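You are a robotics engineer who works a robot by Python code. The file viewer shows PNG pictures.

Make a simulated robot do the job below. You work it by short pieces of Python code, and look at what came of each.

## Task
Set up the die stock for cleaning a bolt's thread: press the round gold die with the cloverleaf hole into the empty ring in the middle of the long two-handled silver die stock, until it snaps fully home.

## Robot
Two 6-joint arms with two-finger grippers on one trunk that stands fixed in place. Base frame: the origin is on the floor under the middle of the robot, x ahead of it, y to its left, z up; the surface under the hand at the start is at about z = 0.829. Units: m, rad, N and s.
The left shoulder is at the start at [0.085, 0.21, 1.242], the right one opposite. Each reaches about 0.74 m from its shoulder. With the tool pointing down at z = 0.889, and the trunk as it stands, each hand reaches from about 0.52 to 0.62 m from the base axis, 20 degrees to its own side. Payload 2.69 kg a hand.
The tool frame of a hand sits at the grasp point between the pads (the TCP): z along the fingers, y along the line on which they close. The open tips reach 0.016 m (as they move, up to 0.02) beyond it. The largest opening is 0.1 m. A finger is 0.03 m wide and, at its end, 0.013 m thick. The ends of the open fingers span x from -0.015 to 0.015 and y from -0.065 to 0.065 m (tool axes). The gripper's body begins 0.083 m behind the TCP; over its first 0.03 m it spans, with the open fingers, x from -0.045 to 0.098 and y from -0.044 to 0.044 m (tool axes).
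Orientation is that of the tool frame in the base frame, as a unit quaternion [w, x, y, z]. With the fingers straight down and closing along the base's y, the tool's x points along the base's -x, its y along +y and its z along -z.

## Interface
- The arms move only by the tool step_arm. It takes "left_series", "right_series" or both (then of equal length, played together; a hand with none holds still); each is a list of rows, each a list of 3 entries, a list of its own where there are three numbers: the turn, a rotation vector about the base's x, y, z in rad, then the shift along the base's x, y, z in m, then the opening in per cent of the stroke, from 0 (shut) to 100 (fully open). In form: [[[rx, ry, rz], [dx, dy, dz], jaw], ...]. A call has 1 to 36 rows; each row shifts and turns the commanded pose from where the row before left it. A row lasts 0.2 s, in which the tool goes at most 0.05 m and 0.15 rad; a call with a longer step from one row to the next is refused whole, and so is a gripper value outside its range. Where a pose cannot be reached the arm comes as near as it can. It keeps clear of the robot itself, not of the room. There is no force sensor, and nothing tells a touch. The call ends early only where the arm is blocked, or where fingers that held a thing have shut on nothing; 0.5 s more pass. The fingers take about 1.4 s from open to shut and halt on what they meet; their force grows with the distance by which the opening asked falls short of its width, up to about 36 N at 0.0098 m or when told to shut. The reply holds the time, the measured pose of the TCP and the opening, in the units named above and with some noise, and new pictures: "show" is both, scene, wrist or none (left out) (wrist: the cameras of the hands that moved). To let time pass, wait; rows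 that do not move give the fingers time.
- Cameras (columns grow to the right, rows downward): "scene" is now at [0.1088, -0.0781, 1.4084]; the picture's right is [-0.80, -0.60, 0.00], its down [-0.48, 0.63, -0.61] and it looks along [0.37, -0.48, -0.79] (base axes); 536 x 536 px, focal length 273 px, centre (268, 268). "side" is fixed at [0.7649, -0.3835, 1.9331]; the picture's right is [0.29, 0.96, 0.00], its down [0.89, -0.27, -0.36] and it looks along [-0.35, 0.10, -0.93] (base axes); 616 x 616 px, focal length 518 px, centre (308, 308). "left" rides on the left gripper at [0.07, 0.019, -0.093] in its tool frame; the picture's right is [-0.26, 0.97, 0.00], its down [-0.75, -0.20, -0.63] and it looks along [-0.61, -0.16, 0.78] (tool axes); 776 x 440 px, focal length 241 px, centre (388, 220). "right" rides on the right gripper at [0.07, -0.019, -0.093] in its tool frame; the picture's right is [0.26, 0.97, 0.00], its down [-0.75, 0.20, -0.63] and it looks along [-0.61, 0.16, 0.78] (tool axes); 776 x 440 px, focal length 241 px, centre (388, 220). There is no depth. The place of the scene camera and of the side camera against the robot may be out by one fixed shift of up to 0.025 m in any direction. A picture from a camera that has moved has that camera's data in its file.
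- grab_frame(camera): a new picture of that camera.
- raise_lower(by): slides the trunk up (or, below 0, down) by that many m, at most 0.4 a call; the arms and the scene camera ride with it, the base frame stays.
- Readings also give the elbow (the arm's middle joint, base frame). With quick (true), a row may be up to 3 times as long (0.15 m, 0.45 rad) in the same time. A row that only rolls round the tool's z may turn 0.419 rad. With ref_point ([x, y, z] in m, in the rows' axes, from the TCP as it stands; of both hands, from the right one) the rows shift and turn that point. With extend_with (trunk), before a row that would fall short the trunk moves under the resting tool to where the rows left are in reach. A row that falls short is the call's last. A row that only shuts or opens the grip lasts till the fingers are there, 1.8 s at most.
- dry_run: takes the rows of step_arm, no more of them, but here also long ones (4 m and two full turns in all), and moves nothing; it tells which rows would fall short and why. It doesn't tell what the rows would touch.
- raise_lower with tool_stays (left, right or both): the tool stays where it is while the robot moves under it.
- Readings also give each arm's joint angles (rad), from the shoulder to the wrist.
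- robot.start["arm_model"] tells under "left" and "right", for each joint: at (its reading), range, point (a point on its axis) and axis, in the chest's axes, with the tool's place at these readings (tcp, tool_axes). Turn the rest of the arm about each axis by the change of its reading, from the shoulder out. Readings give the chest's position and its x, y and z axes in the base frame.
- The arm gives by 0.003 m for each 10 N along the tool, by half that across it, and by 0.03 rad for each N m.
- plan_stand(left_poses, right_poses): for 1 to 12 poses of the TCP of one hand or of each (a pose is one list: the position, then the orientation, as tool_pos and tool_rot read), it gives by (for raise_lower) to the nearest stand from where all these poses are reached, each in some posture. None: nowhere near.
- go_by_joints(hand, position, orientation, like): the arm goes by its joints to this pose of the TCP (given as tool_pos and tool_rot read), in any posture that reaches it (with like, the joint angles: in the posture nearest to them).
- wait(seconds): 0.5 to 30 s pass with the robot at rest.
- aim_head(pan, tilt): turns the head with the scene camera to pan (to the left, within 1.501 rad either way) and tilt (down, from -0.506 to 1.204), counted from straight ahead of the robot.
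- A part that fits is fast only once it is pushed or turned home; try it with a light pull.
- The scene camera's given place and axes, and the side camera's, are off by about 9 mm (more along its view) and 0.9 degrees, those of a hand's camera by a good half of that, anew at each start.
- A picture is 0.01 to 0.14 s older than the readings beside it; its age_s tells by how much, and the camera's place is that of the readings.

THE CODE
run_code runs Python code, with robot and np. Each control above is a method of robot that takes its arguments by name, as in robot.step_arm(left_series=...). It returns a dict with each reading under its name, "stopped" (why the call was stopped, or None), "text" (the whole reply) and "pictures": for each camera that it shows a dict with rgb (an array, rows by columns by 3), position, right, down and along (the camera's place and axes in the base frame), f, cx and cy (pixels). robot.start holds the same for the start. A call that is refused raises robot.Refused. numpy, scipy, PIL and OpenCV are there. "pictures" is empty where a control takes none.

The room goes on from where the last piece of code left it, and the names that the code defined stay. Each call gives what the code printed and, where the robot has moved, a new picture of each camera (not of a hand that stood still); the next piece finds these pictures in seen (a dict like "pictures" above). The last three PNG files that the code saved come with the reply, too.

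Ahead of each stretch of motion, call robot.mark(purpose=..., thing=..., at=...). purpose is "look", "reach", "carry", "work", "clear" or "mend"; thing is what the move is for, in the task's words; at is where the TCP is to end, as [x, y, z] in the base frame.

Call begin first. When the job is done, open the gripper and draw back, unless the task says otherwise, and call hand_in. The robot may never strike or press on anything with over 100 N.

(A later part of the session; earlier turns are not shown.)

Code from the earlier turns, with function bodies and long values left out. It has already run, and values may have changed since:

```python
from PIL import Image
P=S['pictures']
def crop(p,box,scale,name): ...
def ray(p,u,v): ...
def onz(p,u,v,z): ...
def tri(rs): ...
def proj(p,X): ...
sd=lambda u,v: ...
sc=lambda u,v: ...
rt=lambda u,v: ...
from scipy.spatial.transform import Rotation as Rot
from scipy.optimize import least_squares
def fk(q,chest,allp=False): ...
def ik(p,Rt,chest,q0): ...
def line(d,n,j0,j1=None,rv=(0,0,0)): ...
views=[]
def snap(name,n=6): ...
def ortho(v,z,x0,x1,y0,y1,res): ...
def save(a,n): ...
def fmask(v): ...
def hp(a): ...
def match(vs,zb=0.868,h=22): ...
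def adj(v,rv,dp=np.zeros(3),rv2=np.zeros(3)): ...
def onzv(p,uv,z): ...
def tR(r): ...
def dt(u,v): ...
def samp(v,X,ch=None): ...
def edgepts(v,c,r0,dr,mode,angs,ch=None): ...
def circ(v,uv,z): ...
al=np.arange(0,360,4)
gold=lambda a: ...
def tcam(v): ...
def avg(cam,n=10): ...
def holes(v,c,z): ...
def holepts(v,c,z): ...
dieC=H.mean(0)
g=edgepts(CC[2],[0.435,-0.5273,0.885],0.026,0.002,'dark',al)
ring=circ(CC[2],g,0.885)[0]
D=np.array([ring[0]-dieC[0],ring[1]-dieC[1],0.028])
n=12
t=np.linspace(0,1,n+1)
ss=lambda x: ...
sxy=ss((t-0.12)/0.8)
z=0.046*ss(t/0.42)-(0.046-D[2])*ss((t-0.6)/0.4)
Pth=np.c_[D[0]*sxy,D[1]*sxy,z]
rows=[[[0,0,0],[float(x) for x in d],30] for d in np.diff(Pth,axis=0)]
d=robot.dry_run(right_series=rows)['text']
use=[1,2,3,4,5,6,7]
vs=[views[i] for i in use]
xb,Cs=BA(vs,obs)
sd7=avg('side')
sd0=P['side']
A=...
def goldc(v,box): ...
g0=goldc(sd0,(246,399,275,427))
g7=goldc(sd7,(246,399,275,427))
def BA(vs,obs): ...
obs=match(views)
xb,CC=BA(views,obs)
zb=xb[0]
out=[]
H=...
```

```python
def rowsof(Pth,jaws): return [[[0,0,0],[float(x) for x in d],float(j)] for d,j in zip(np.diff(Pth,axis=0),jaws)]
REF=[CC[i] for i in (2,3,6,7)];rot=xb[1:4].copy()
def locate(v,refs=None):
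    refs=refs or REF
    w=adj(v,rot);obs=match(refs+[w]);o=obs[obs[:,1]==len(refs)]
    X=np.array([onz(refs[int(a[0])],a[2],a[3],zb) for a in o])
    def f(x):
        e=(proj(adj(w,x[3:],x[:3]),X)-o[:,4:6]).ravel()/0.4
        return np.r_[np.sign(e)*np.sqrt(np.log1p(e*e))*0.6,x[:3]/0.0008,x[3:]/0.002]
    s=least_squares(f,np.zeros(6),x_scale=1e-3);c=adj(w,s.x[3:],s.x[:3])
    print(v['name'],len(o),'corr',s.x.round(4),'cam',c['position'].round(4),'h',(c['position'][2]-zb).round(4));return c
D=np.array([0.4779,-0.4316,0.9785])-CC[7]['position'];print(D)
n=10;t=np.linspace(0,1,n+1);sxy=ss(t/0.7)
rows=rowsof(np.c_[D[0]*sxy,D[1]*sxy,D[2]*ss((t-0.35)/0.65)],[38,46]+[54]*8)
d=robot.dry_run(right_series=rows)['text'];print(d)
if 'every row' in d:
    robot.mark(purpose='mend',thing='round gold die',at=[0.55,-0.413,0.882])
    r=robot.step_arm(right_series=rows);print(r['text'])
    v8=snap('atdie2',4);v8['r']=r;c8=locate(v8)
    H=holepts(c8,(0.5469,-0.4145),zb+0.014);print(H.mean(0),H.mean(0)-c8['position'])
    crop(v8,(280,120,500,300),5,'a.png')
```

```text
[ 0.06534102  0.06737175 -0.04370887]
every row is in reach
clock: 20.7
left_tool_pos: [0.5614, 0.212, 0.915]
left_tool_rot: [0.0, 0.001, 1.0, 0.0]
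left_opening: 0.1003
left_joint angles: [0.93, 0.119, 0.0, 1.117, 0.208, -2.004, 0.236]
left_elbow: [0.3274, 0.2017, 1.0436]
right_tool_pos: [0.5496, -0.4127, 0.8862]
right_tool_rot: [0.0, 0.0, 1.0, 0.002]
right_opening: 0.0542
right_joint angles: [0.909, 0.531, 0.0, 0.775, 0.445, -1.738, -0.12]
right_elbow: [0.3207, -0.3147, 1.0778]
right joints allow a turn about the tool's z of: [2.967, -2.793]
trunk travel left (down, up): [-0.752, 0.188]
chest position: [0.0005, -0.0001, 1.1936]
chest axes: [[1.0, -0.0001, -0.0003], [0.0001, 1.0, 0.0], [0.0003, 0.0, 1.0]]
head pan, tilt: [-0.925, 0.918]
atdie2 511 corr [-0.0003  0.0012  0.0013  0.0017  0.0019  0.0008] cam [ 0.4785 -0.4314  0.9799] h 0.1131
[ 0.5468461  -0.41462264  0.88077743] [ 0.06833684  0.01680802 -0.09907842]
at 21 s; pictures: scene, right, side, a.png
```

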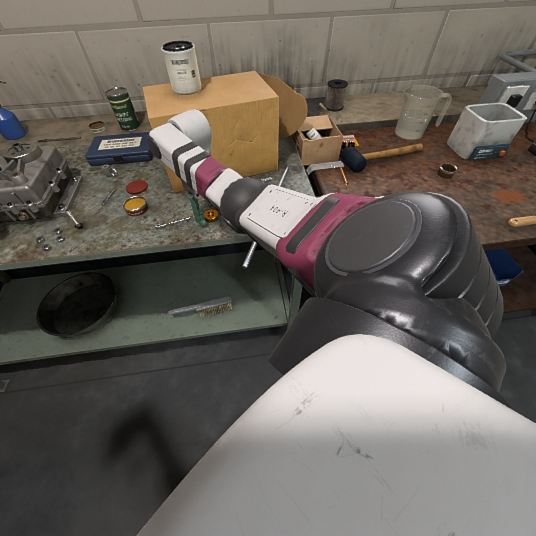

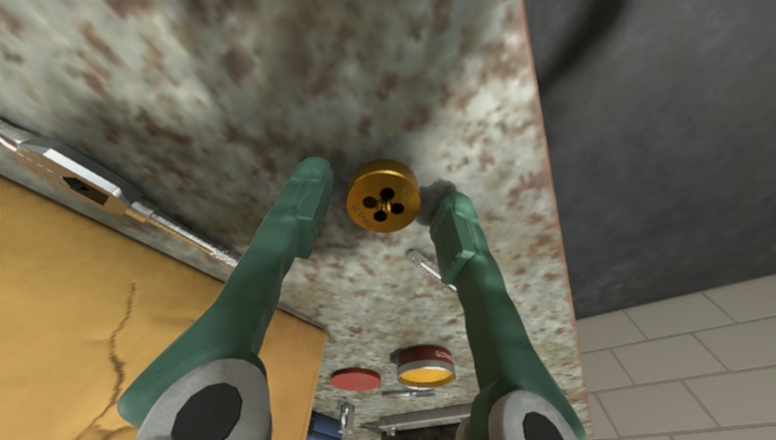

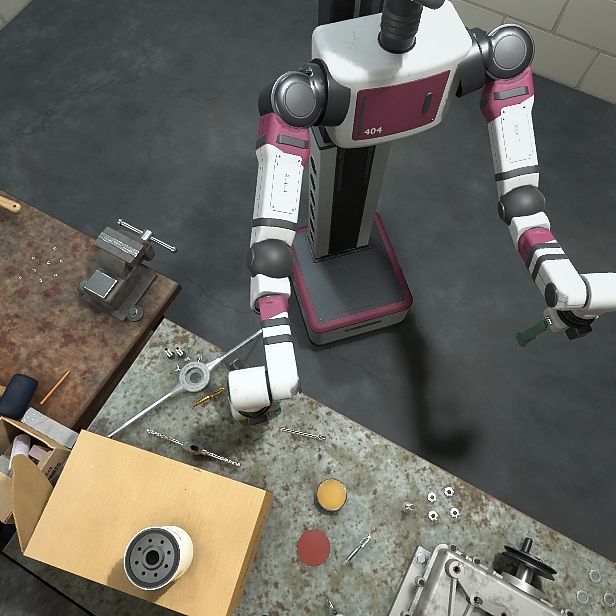

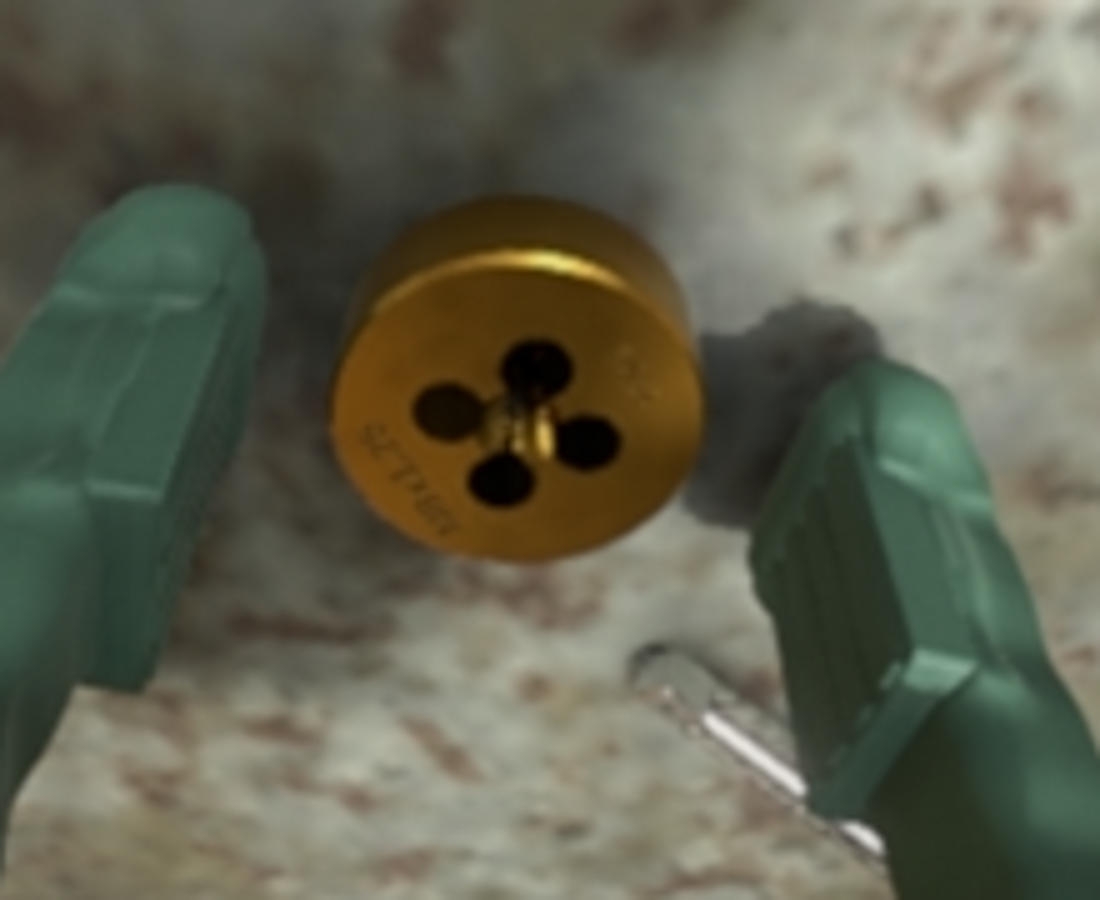

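```python
r=robot.step_arm(right_series=line([0,0,-0.0062],3,54,45));print(r['right_tool_pos'],r['right_tool_rot'],r['right_opening'],r['chest axes'],r['stopped'])
v9=snap('low',4);v9['r']=r;c9=locate(v9)
H=holepts(c9,(0.5469,-0.4145),zb+0.014);print(H.mean(0),H.mean(0)-c9['position'])
crop(v9,(280,120,500,300),5,'a.png')
```

```text
[0.5499, -0.4133, 0.881] [0.0, -0.001, 1.0, 0.002] 0.0447 [[1.0, 0.0, -0.0001], [0.0, 1.0, -0.0001], [0.0001, 0.0001, 1.0]] None
low 499 corr [ 0.0011 -0.0004  0.0006  0.0013 -0.0002  0.0013] cam [ 0.4783 -0.4311  0.9733] h 0.1065
[ 0.54687367 -0.41457344  0.88077743] [ 0.06857456  0.01649953 -0.09250237]
at 22 s; pictures: scene, right, side, a.png
```

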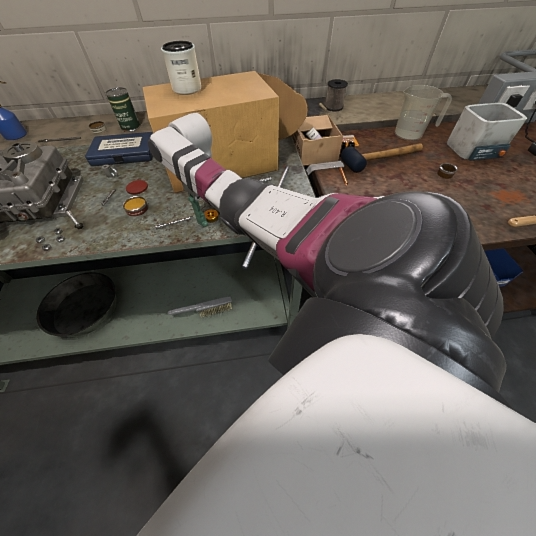

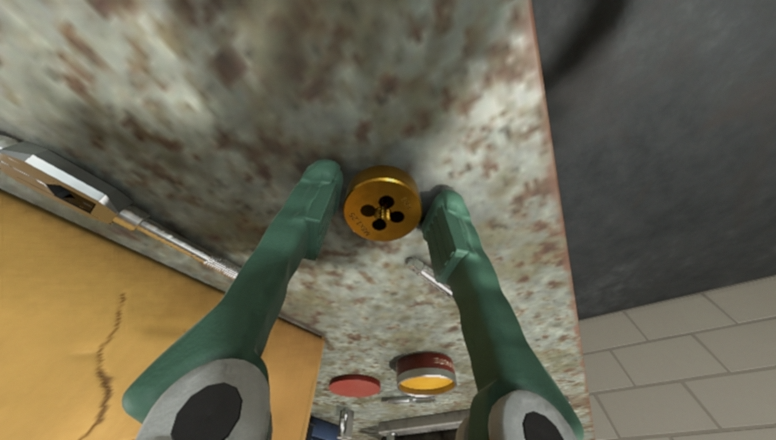

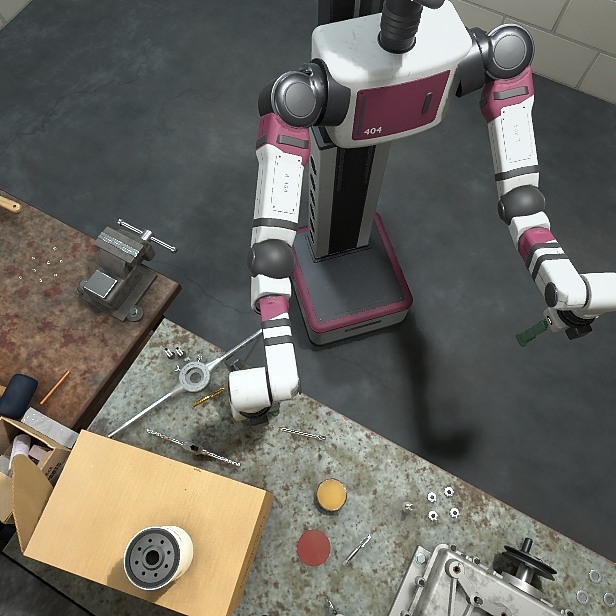

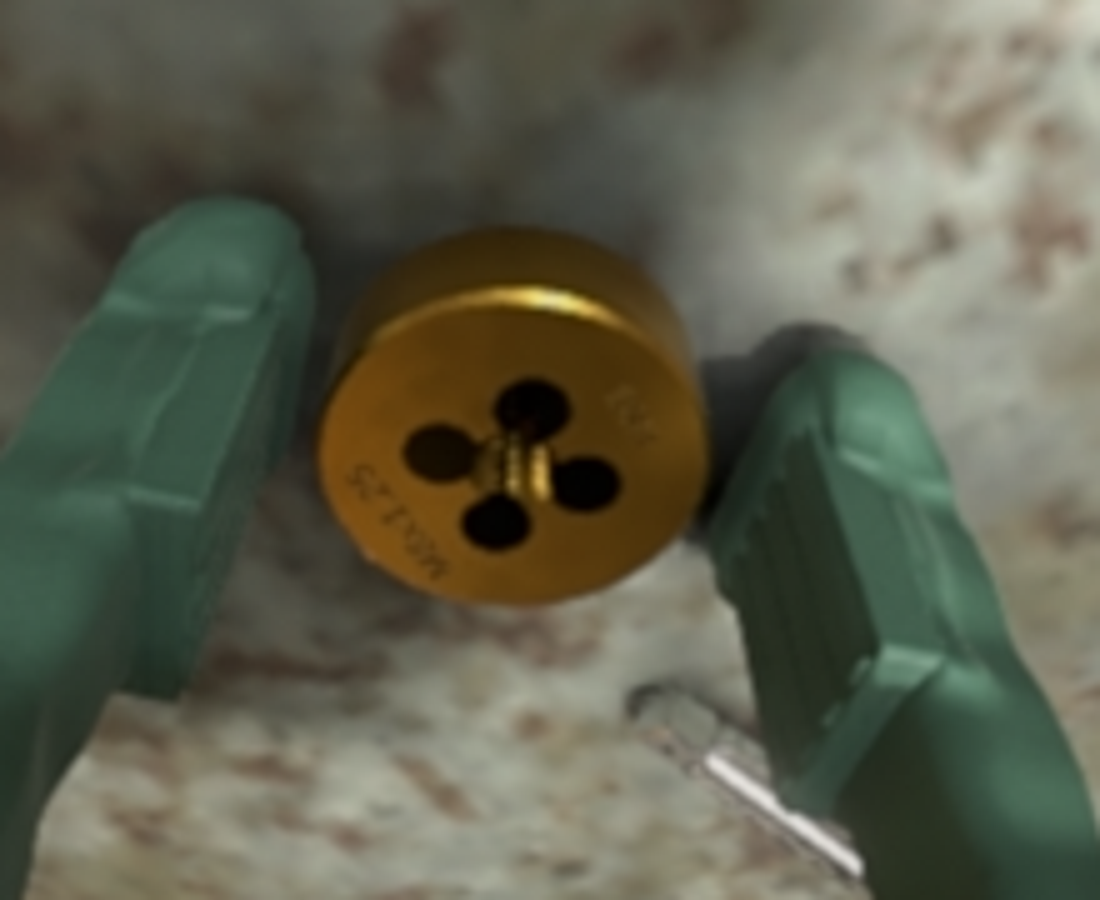

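```python
Z3=[0,0,0]
r=robot.step_arm(right_series=[[Z3,[0,-0.0004,-0.001],41],[Z3,Z3,32],[Z3,Z3,32],[Z3,Z3,32]]);print(r['clock'],r['right_tool_pos'],r['right_tool_rot'],r['right_opening'],r['chest axes'],r['stopped'])
v10=snap('grip3',4);v10['r']=r;c10=locate(v10)
H=holepts(c10,(0.5469,-0.4145),zb+0.014);print(H,H.mean(0),H.mean(0)-c10['position'])
crop(v10,(280,120,500,300),5,'a.png')
```

```text
22.9 [0.5497, -0.4136, 0.8792] [0.0, 0.0, 1.0, 0.001] 0.0374 [[1.0, -0.0002, 0.0001], [0.0002, 1.0, 0.0001], [-0.0001, -0.0001, 1.0]] None
grip3 525 corr [-0.0004  0.0008 -0.0004  0.0006  0.0019  0.0002] cam [ 0.4781 -0.4324  0.9725] h 0.1058
[[ 0.55388352 -0.41505368  0.88077743]
 [ 0.54679531 -0.40789032  0.88077743]
 [ 0.53969279 -0.41507256  0.88077743]
 [ 0.54684495 -0.42222222  0.88077743]] [ 0.54680414 -0.4150597   0.88077743] [ 0.06870789  0.01737902 -0.09176827]
at 23 s; pictures: scene, right, side, a.png
```

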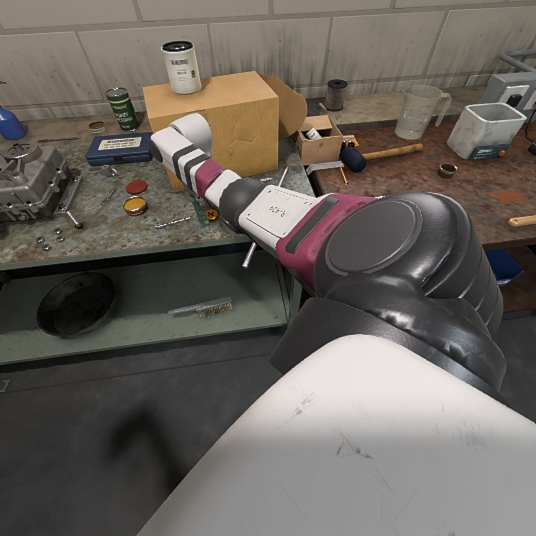

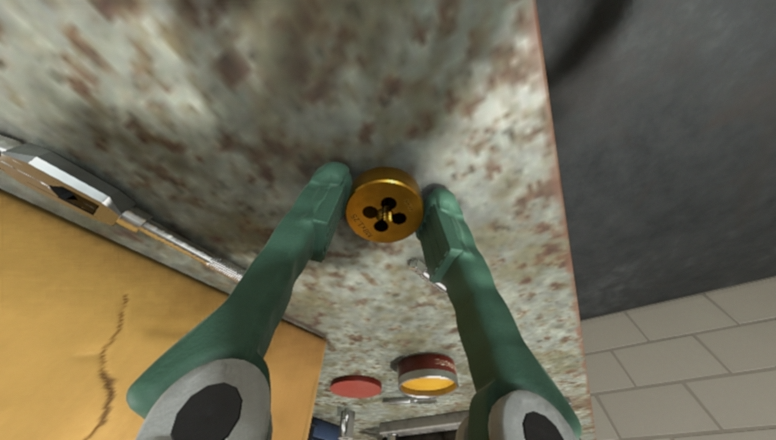

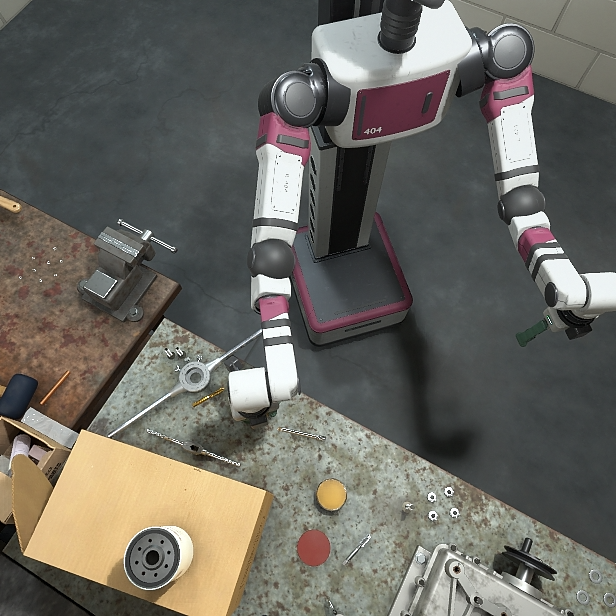

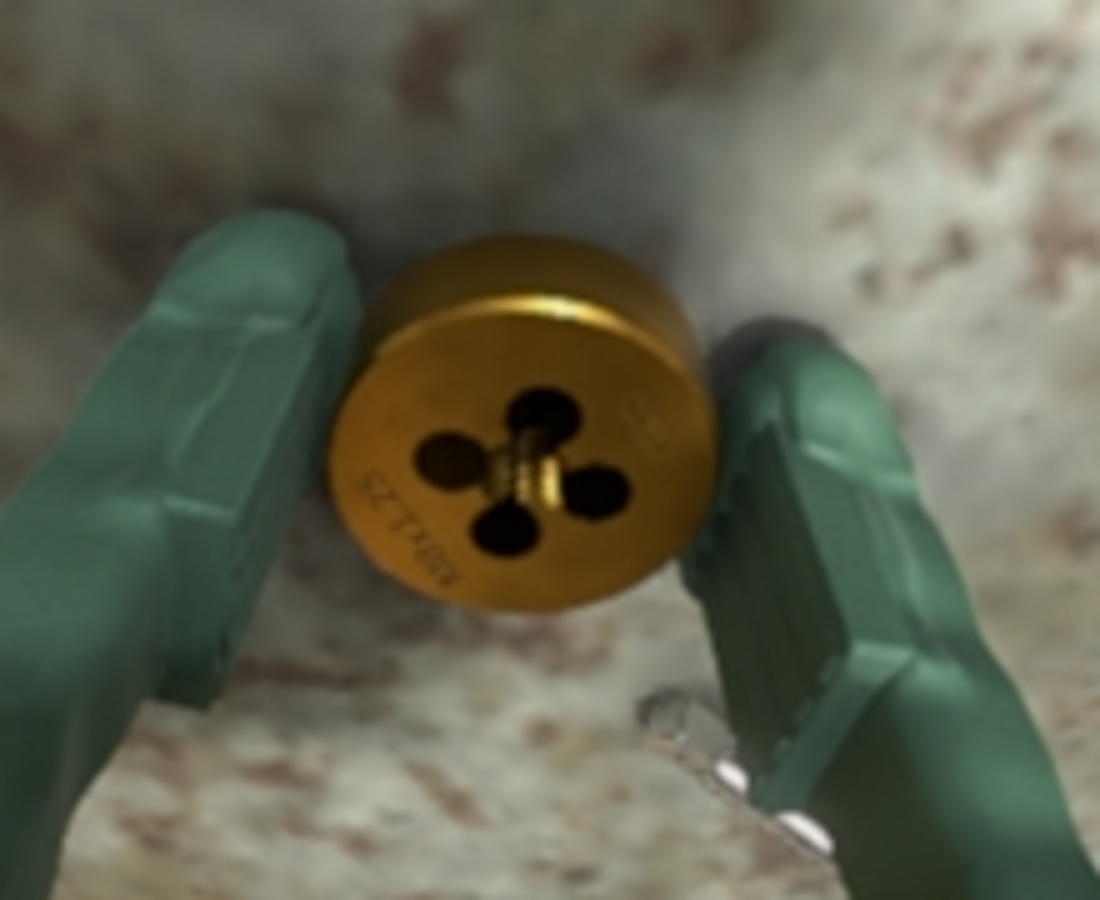

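```python
robot.mark(purpose='carry',thing='round gold die into the ring of the die stock',at=[0.438,-0.525,0.896])
r=robot.step_arm(right_series=line([0,0,0.014],4,32));print(r['clock'],r['right_tool_pos'],r['right_tool_rot'],r['right_opening'],r['stopped'])
v11=snap('lift',4);v11['r']=r;c11=locate(v11)
H10=H.copy()
H=holepts({**c10,'rgb':v11['rgb']},(0.5469,-0.415),zb+0.014);print((H-H10).round(4))
crop(v11,(280,120,500,300),5,'a.png')
```

```text
24.0 [0.551, -0.4137, 0.8928] [0.0, -0.001, 1.0, 0.002] 0.0374 None
lift 529 corr [-0.0003  0.0001 -0.0007  0.0009 -0.0007  0.0011] cam [ 0.4785 -0.4328  0.984 ] h 0.1173
[[ 0.  0.  0.]
 [ 0. -0.  0.]
 [-0. -0.  0.]
 [-0.  0.  0.]]
at 24 s; pictures: scene, right, side, a.png
```

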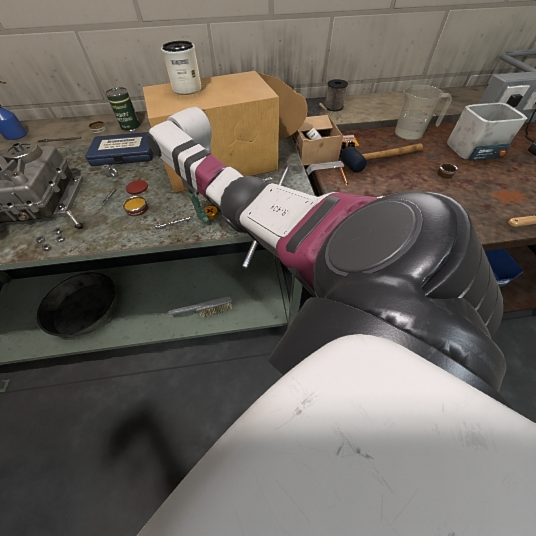

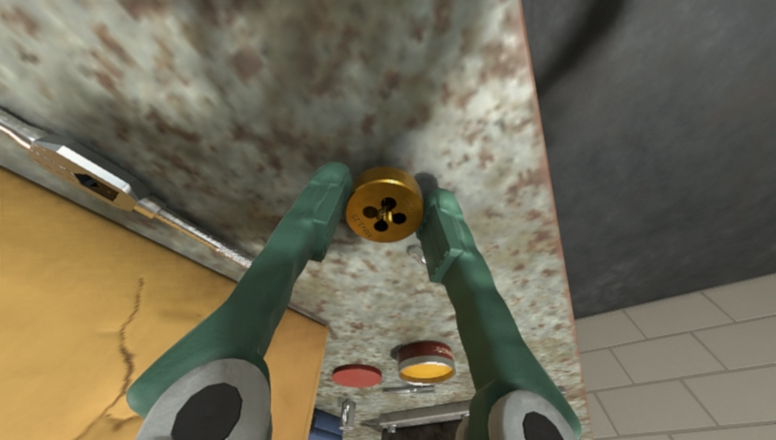

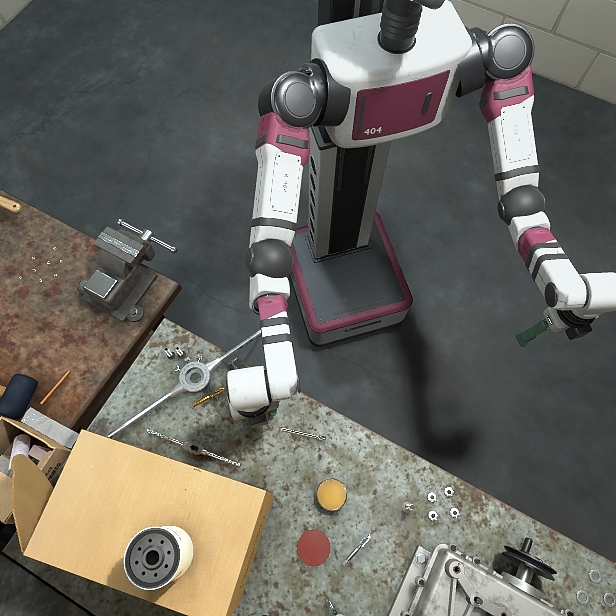

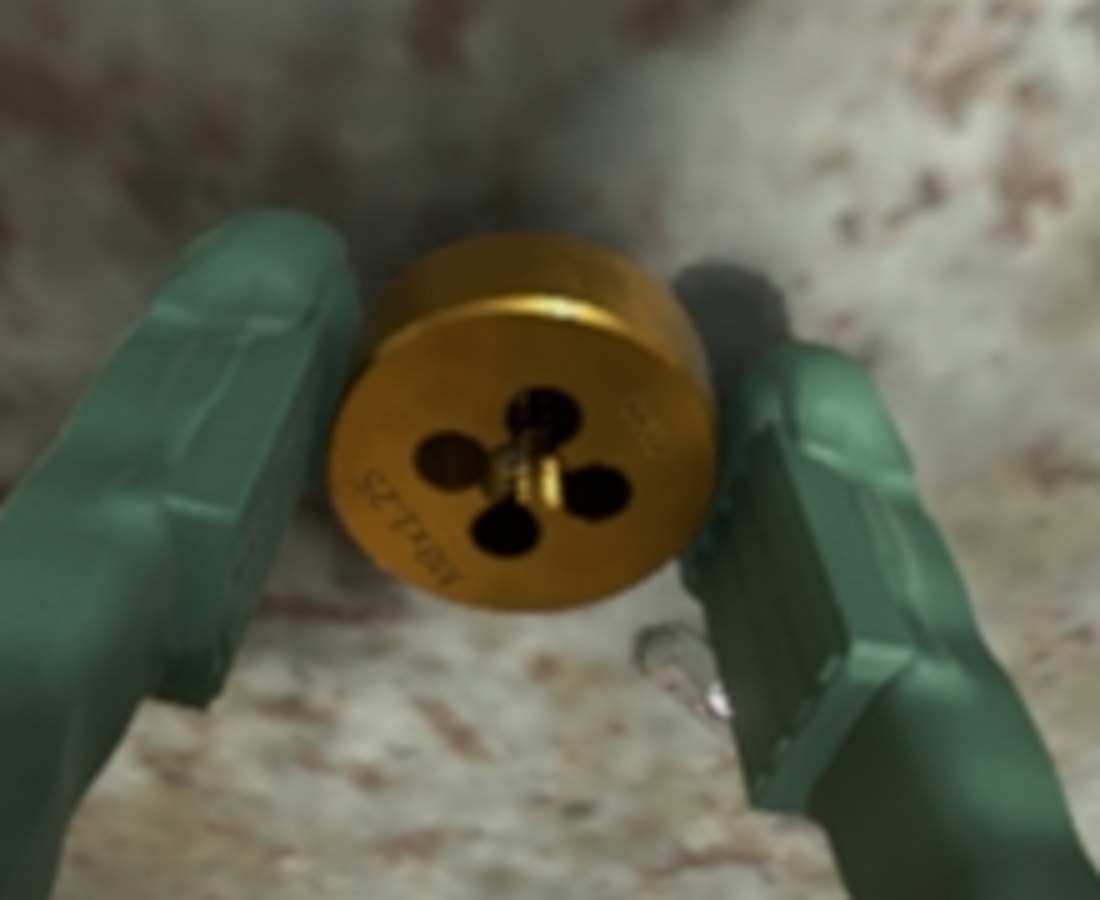

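```python
def cR(c): return np.array([c[k] for k in('right','down','along')]).T
dtop=np.linalg.solve(cR(c10),H10.mean(0)-c10['position']);dbot=np.linalg.solve(cR(c10),H10.mean(0)-[0,0,0.014]-c10['position'])
for i,an in ((1,al),(2,al),(7,np.arange(-110,110,4))):
    g=edgepts(CC[i],[0.4352,-0.527,0.885],0.026,0.002,'dark',an)
    for z in (0.884,0.885,0.886): print(i,z,*[np.round(x,4) for x in circ(CC[i],g,z)])
g=edgepts(CC[2],[0.4352,-0.527,0.885],0.026,0.002,'dark',al);ring=circ(CC[2],g,0.885)[0]
now=c11['position']+cR(c11)@dbot
D=np.array([ring[0],ring[1],0.885+0.007])-now;print(now,D)
n=12;t=np.linspace(0,1,n+1);sxy=ss(t/0.9);z=0.024*ss(t/0.45)-(0.024-D[2])*ss((t-0.65)/0.35)
rows=rowsof(np.c_[D[0]*sxy,D[1]*sxy,z],[32]*n)
d=robot.dry_run(right_series=rows)['text'];print(d)
if 'every row' in d and abs(D[0]+0.112)<0.005 and abs(D[1]+0.112)<0.005:
    r=robot.step_arm(right_series=rows);print(r['clock'],r['right_tool_pos'],r['right_tool_rot'],r['right_opening'],r['stopped'])
    v12=snap('hover',6);v12['r']=r
    crop(v12,(280,100,500,280),5,'a.png')
```

```text
1 0.884 [ 0.436  -0.527   0.0262] 0.1178
1 0.885 [ 0.4357 -0.5271  0.0261] 0.1171
1 0.886 [ 0.4354 -0.5271  0.026 ] 0.1164
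2 0.884 [ 0.436  -0.527   0.0262] 0.1196
2 0.885 [ 0.4356 -0.5271  0.0261] 0.1191
2 0.886 [ 0.4352 -0.5272  0.0259] 0.1185
7 0.884 [ 0.4356 -0.5274  0.0264] 0.0686
7 0.885 [ 0.4354 -0.5272  0.0262] 0.0683
7 0.886 [ 0.4353 -0.527   0.026 ] 0.068
[ 0.54715436 -0.41511941  0.87829635] [-0.1115885  -0.11196769  0.01370365]
every row is in reach
26.7 [0.437, -0.5256, 0.9055] [0.0, -0.001, 1.0, 0.002] 0.0374 None
at 27 s; pictures: scene, right, side, a.png
```

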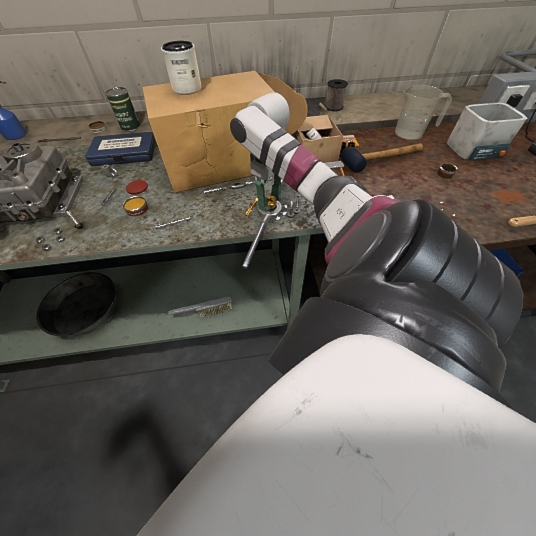

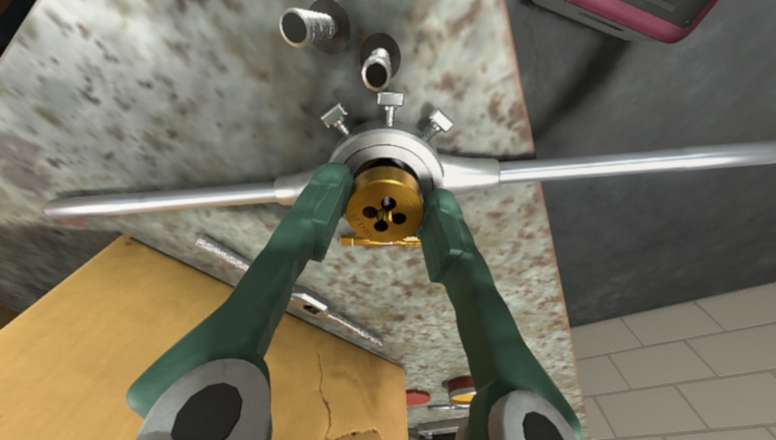

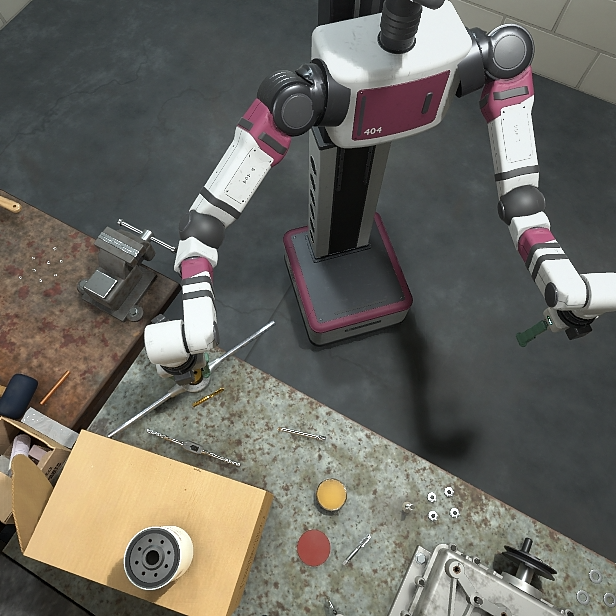

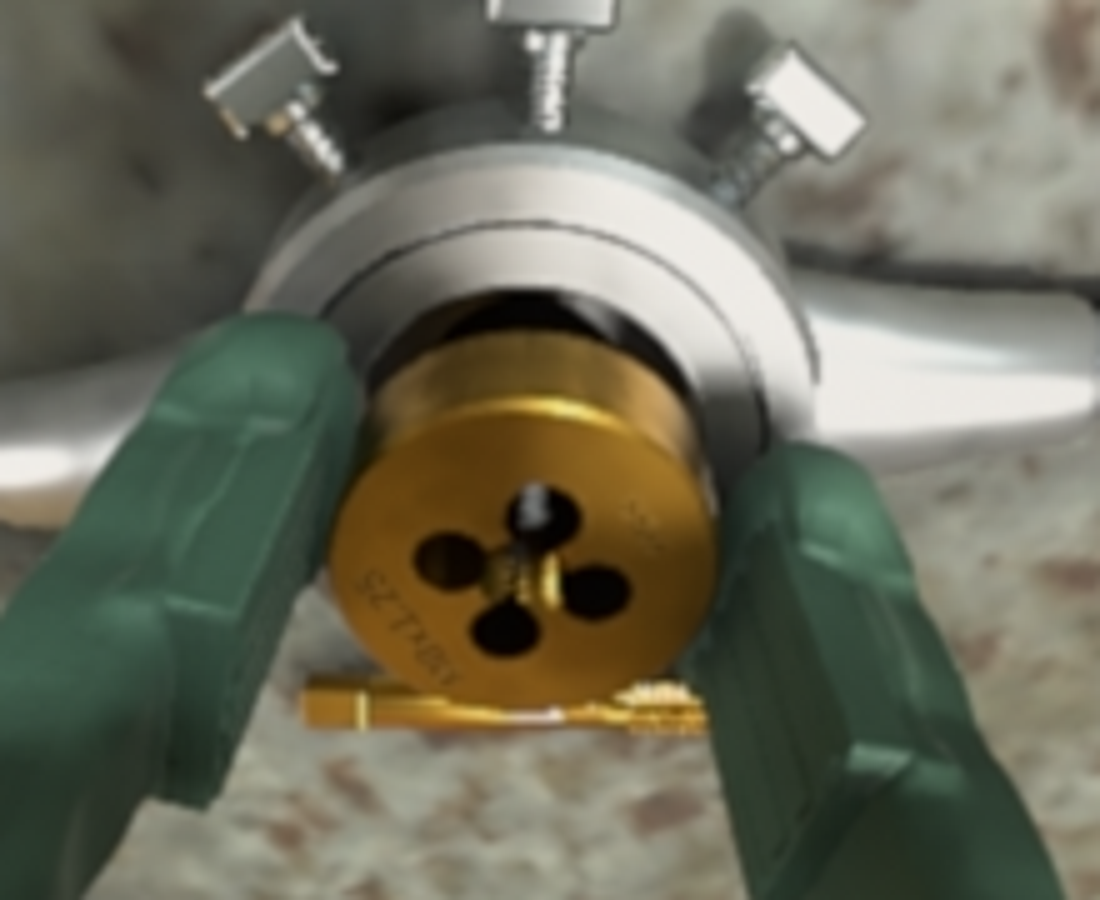

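```python
REF2=[CC[i] for i in (1,2,7)]
def circR(v,uv,z,R):
    Q=onzv(v,uv,z)[:,:2]
    return least_squares(lambda x:(np.linalg.norm(Q-x,axis=1)-R)/0.00015,ring[:2],loss='soft_l1',x_scale=1e-3).x
def check(v):
    c=locate(v,REF2)
    H=holepts({**c10,'rgb':v['rgb']},(0.5469,-0.415),zb+0.014);print('slip mm',((H-H10)[:,:2]*1000).round(2).tolist())
    an=np.arange(115,230,3)
    g=edgepts(c,[*ring[:2],0.885],0.0261,0.002,'dark',an);print('groove free',circ(c,g,0.885)[0].round(4),'fixed',circR(c,g,0.885,0.0261).round(4),'ref',ring.round(4))
    b=edgepts(c,[*ring[:2],0.885],0.0196,0.0012,'up',an);print('bore free',circ(c,b,0.885)[0].round(4))
    db=c['position']+cR(c)@dbot;print('die bottom',db.round(4))
    return c,db,circR(c,g,0.885,0.0261)
c12,db,rg=check(v12)
e=edgepts(c12,db+[0,0,0.0005],0.0187,0.0012,'down',np.arange(130,225,3),lambda a:a[...,0]);print('die bottom edge',circ(c12,e,db[2]+0.0005),circR(c12,e,db[2]+0.0005,0.0187))
save(ortho(c12,0.885,ring[0]-0.045,ring[0]+0.045,ring[1]-0.045,ring[1]+0.045,0.0001),'a.png')
```

```text
hover 486 corr [ 0.0007 -0.001  -0.0002 -0.0003  0.0001  0.0009] cam [ 0.3673 -0.5445  0.9979] h 0.1312
slip mm [[0.02, 0.0], [0.04, -0.01], [0.01, -0.02], [0.04, -0.03]]
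groove free [ 0.4354 -0.5273  0.026 ] fixed [ 0.4355 -0.5273] ref [ 0.4356 -0.5271  0.0261]
bore free [ 0.4355 -0.5272  0.0197]
die bottom [ 0.4359 -0.5269  0.8921]
die bottom edge (array([ 0.43519111, -0.52691579,  0.01861172]), np.float64(0.06109119190280712)) [ 0.43528949 -0.52691593]
at 27 s; pictures: a.png
```

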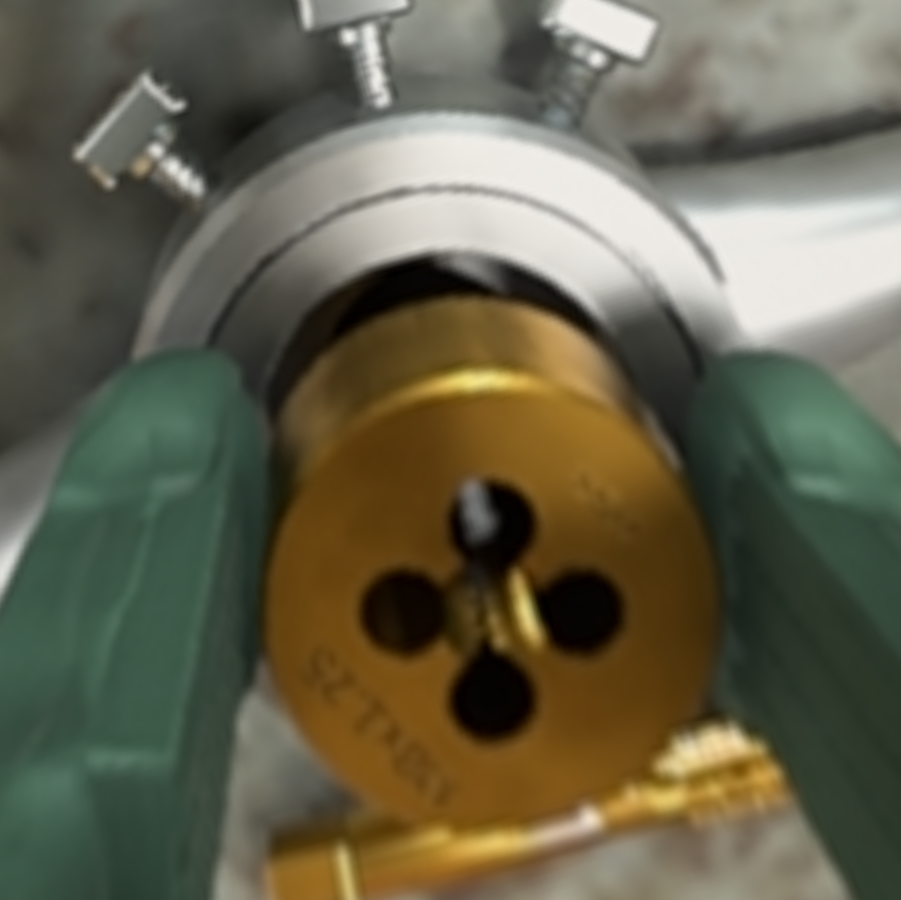

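```python
r=robot.step_arm(right_series=line([-0.0002,-0.0003,-0.0092],4,32));print(r['clock'],r['right_tool_pos'],r['right_tool_rot'],r['right_opening'],r['stopped'])
v13=snap('in',6);v13['r']=r
c13,db,rg=check(v13)
save(ortho(c13,0.885,ring[0]-0.045,ring[0]+0.045,ring[1]-0.045,ring[1]+0.045,0.0001),'a.png')
```

```text
27.7 [0.4372, -0.5276, 0.8975] [0.0, -0.001, 1.0, 0.001] 0.0374 None
in 465 corr [-0.0006  0.0003  0.0013  0.0029  0.0011  0.0018] cam [ 0.3664 -0.5448  0.9907] h 0.1239
slip mm [[0.02, -0.01], [0.04, -0.01], [0.03, -0.0], [0.04, -0.05]]
groove free [ 0.4355 -0.5273  0.0262] fixed [ 0.4354 -0.5272] ref [ 0.4356 -0.5271  0.0261]
bore free [ 0.4353 -0.5271  0.0198]
die bottom [ 0.435  -0.5273  0.8849]
at 28 s; pictures: scene, right, side, a.png
```

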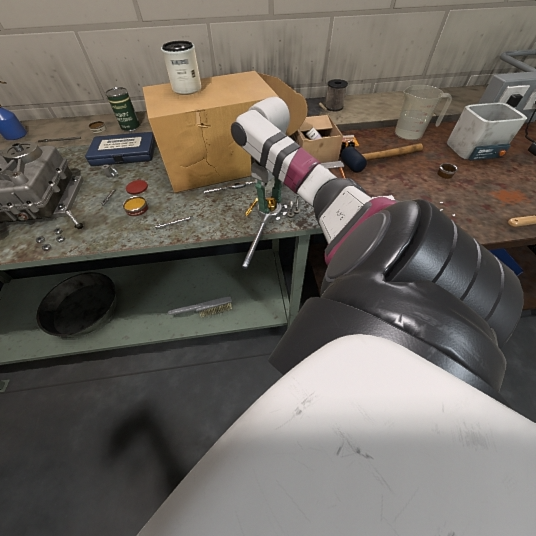

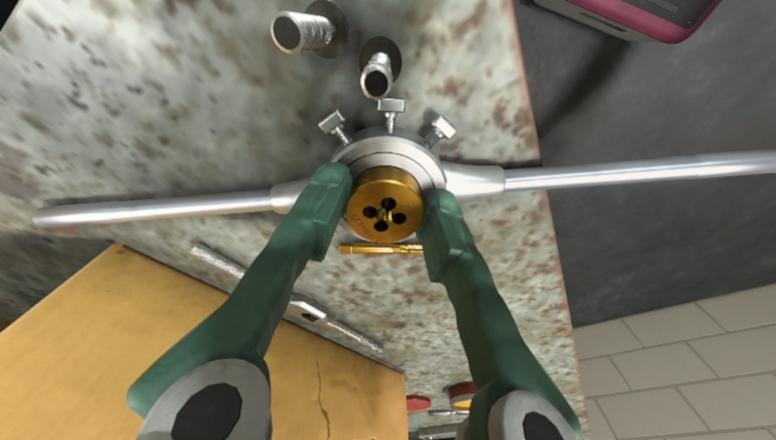

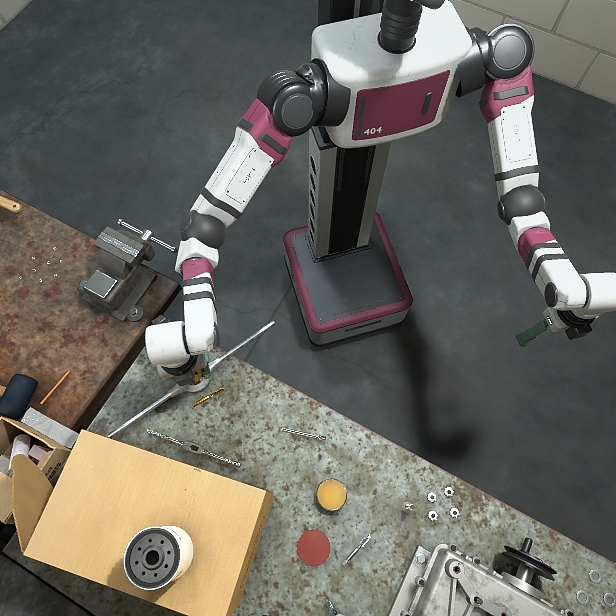

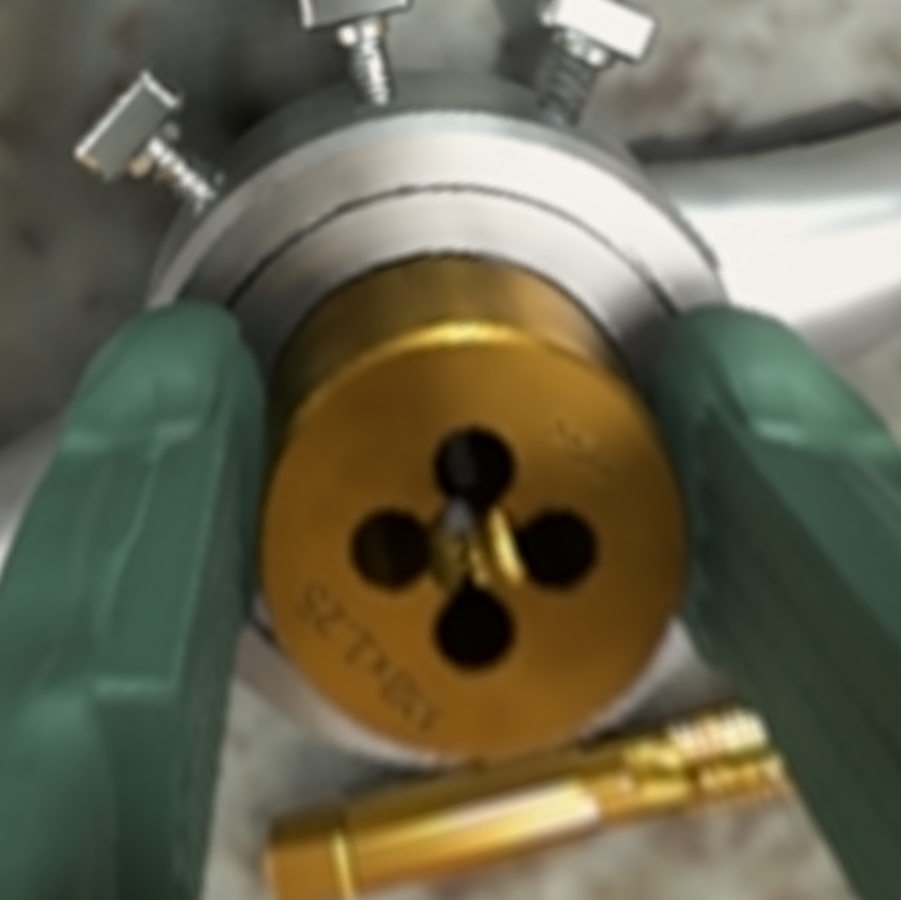

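```python
r=robot.step_arm(right_series=[[Z3,Z3,44]]);print(r['clock'],r['right_tool_pos'],r['right_tool_rot'],r['right_opening'],r['stopped'])
v14=snap('rel',6);v14['r']=r;c14=locate(v14,REF2)
save(ortho(c14,0.885,ring[0]-0.045,ring[0]+0.045,ring[1]-0.045,ring[1]+0.045,0.0001),'a.png')
```

```text
28.4 [0.4367, -0.5256, 0.8966] [0.0, 0.0, 1.0, 0.0] 0.0438 None
rel 495 corr [ 0.0006  0.0005 -0.0001 -0.0008 -0.0008  0.0008] cam [ 0.3665 -0.5435  0.9905] h 0.1237
at 28 s; pictures: scene, right, side, a.png
```

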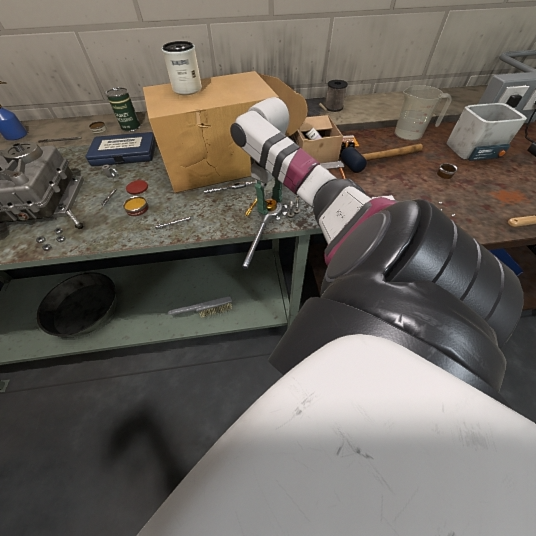

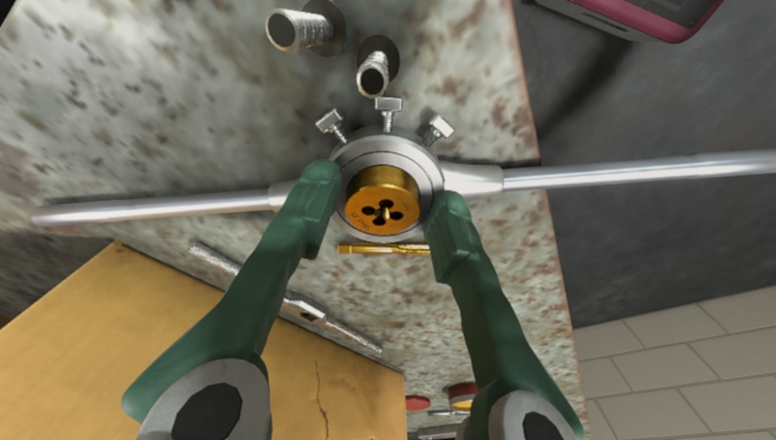

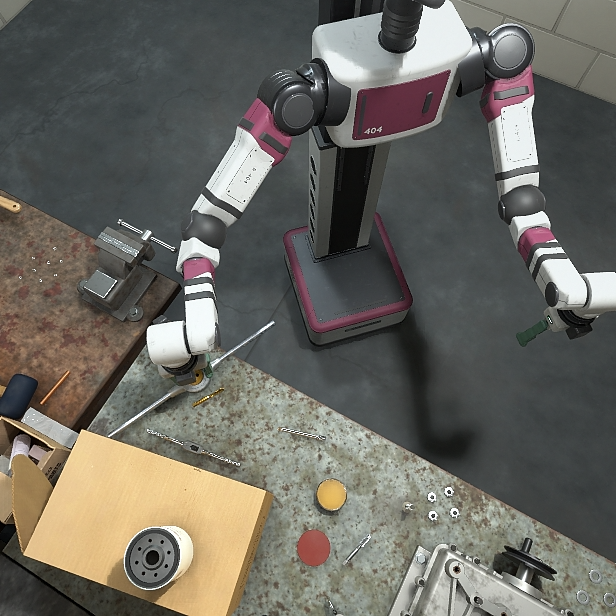

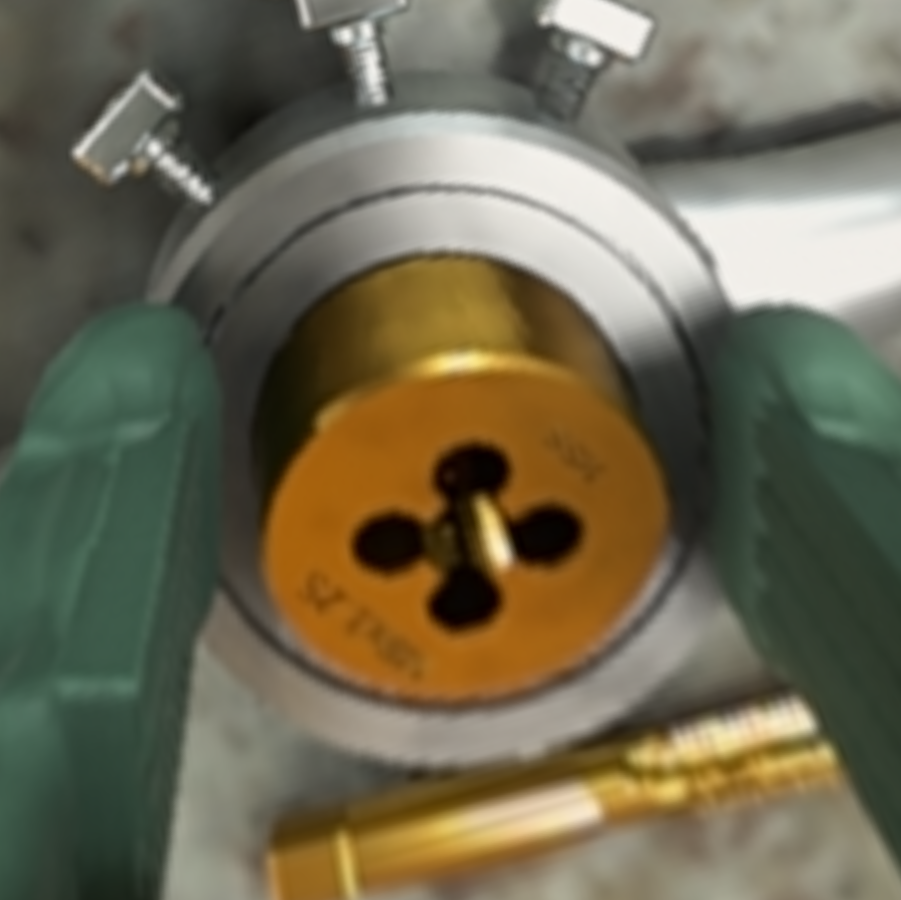

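```python
def frame(x): return Rot.from_rotvec(x[3:6]).as_matrix()
def local(c,x):
    R=frame(x);return {**c,'position':R.T@(c['position']-x[:3]),**{k:R.T@c[k] for k in('right','down','along')}}
RH=0.00714
def diepose(c,x,an=np.arange(-95,96,5),Rd=0.0186,it=3,hs=(0,90,180,270)):
    x=np.array(x,float)
    for k in range(it):
        L=local(c,x);E=[]
        for a in hs:
            h=RH*np.array([np.cos(np.radians(a)),np.sin(np.radians(a)),0])
            E.append((h,None,edgepts(L,h,0.0034,0.0018 if k==0 else 0.001,'up',np.arange(a-120,a+121,10),lambda x:x[...,0])))
        E.append((np.zeros(3),Rd,edgepts(L,[0,0,0],Rd,0.002 if k==0 else 0.001,'down',an,gold)))
        def f(y):
            L=local(c,y);return np.concatenate([np.linalg.norm(onzv(L,e,0)-h,axis=1)-(R or y[6]) for h,R,e in E])/0.00012
        s=least_squares(f,np.r_[x[:6],0.0034],loss='soft_l1',x_scale=[1e-3]*3+[.03]*3+[1e-3]);x=s.x
    nrm=frame(x)[:,2];print('top centre',x[:3].round(4),'normal',nrm.round(3),'tilt',np.degrees(np.arccos(nrm[2])).round(1),'rh',x[6].round(5),'med',np.median(abs(s.fun)).round(2));return x
x10=diepose(c10,[*H10.mean(0),0,0,0])
x13=diepose(c13,[*(c13['position']+cR(c13)@dtop),0,0,0])
px=[proj(c14,[ring[0]-0.045+rr*0.0001,ring[1]-0.045+cc*0.0001,0.885]) for cc,rr in ((464,601),(546,534),(473,473),(390,544))]
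Hl=RH*np.array([[1,0,0],[0,1,0],[-1,0,0],[0,-1,0]])
s=least_squares(lambda x:(proj(c14,x[:3]+Hl@frame(x).T)-np.array(px)).ravel(),[0.438,-0.527,0.893,0,0.3,0],x_scale=[1e-3]*3+[.03]*3);print(s.x)
x14=diepose(c14,s.x)
R=frame(x14);nrm=R[:,2];u=-np.r_[nrm[:2],0];u-=nrm*(u@nrm);u/=np.linalg.norm(u)
for nm,pp in (('top high',x14[:3]+0.019*u),('top low',x14[:3]-0.019*u),('bot high',x14[:3]+0.019*u-0.014*nrm),('bot low',x14[:3]-0.019*u-0.014*nrm)):
    print(nm,((pp-[0.4355,-0.5272,0.885])*1000).round(1),(np.linalg.norm(pp[:2]-[0.4355,-0.5272])*1000).round(1))
s14=avg('scene',8);crop(s14,(245,180,305,230),16,'b.png')
d14=avg('side',8);crop(d14,(170,350,230,410),16,'c.png')
```

```text
top centre [ 0.5469 -0.4151  0.8807] normal [0.024 0.018 1.   ] tilt 1.7 rh 0.00355 med 0.58
top centre [ 0.4354 -0.5273  0.8985] normal [0.028 0.005 1.   ] tilt 1.6 rh 0.00358 med 0.48
[ 0.43655418 -0.52708752  0.89565375 -0.08316587  0.22973996 -0.00790218]
top centre [ 0.4383 -0.5268  0.8934] normal [0.217 0.06  0.974] tilt 13.0 rh 0.00343 med 0.58
top high [-15.1  -4.5  12.7] 15.7
top low [20.6  5.3  4.1] 21.3
bot high [-18.1  -5.3  -1. ] 18.9
bot low [17.6  4.5 -9.5] 18.2
at 28 s; pictures: b.png, c.png
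```

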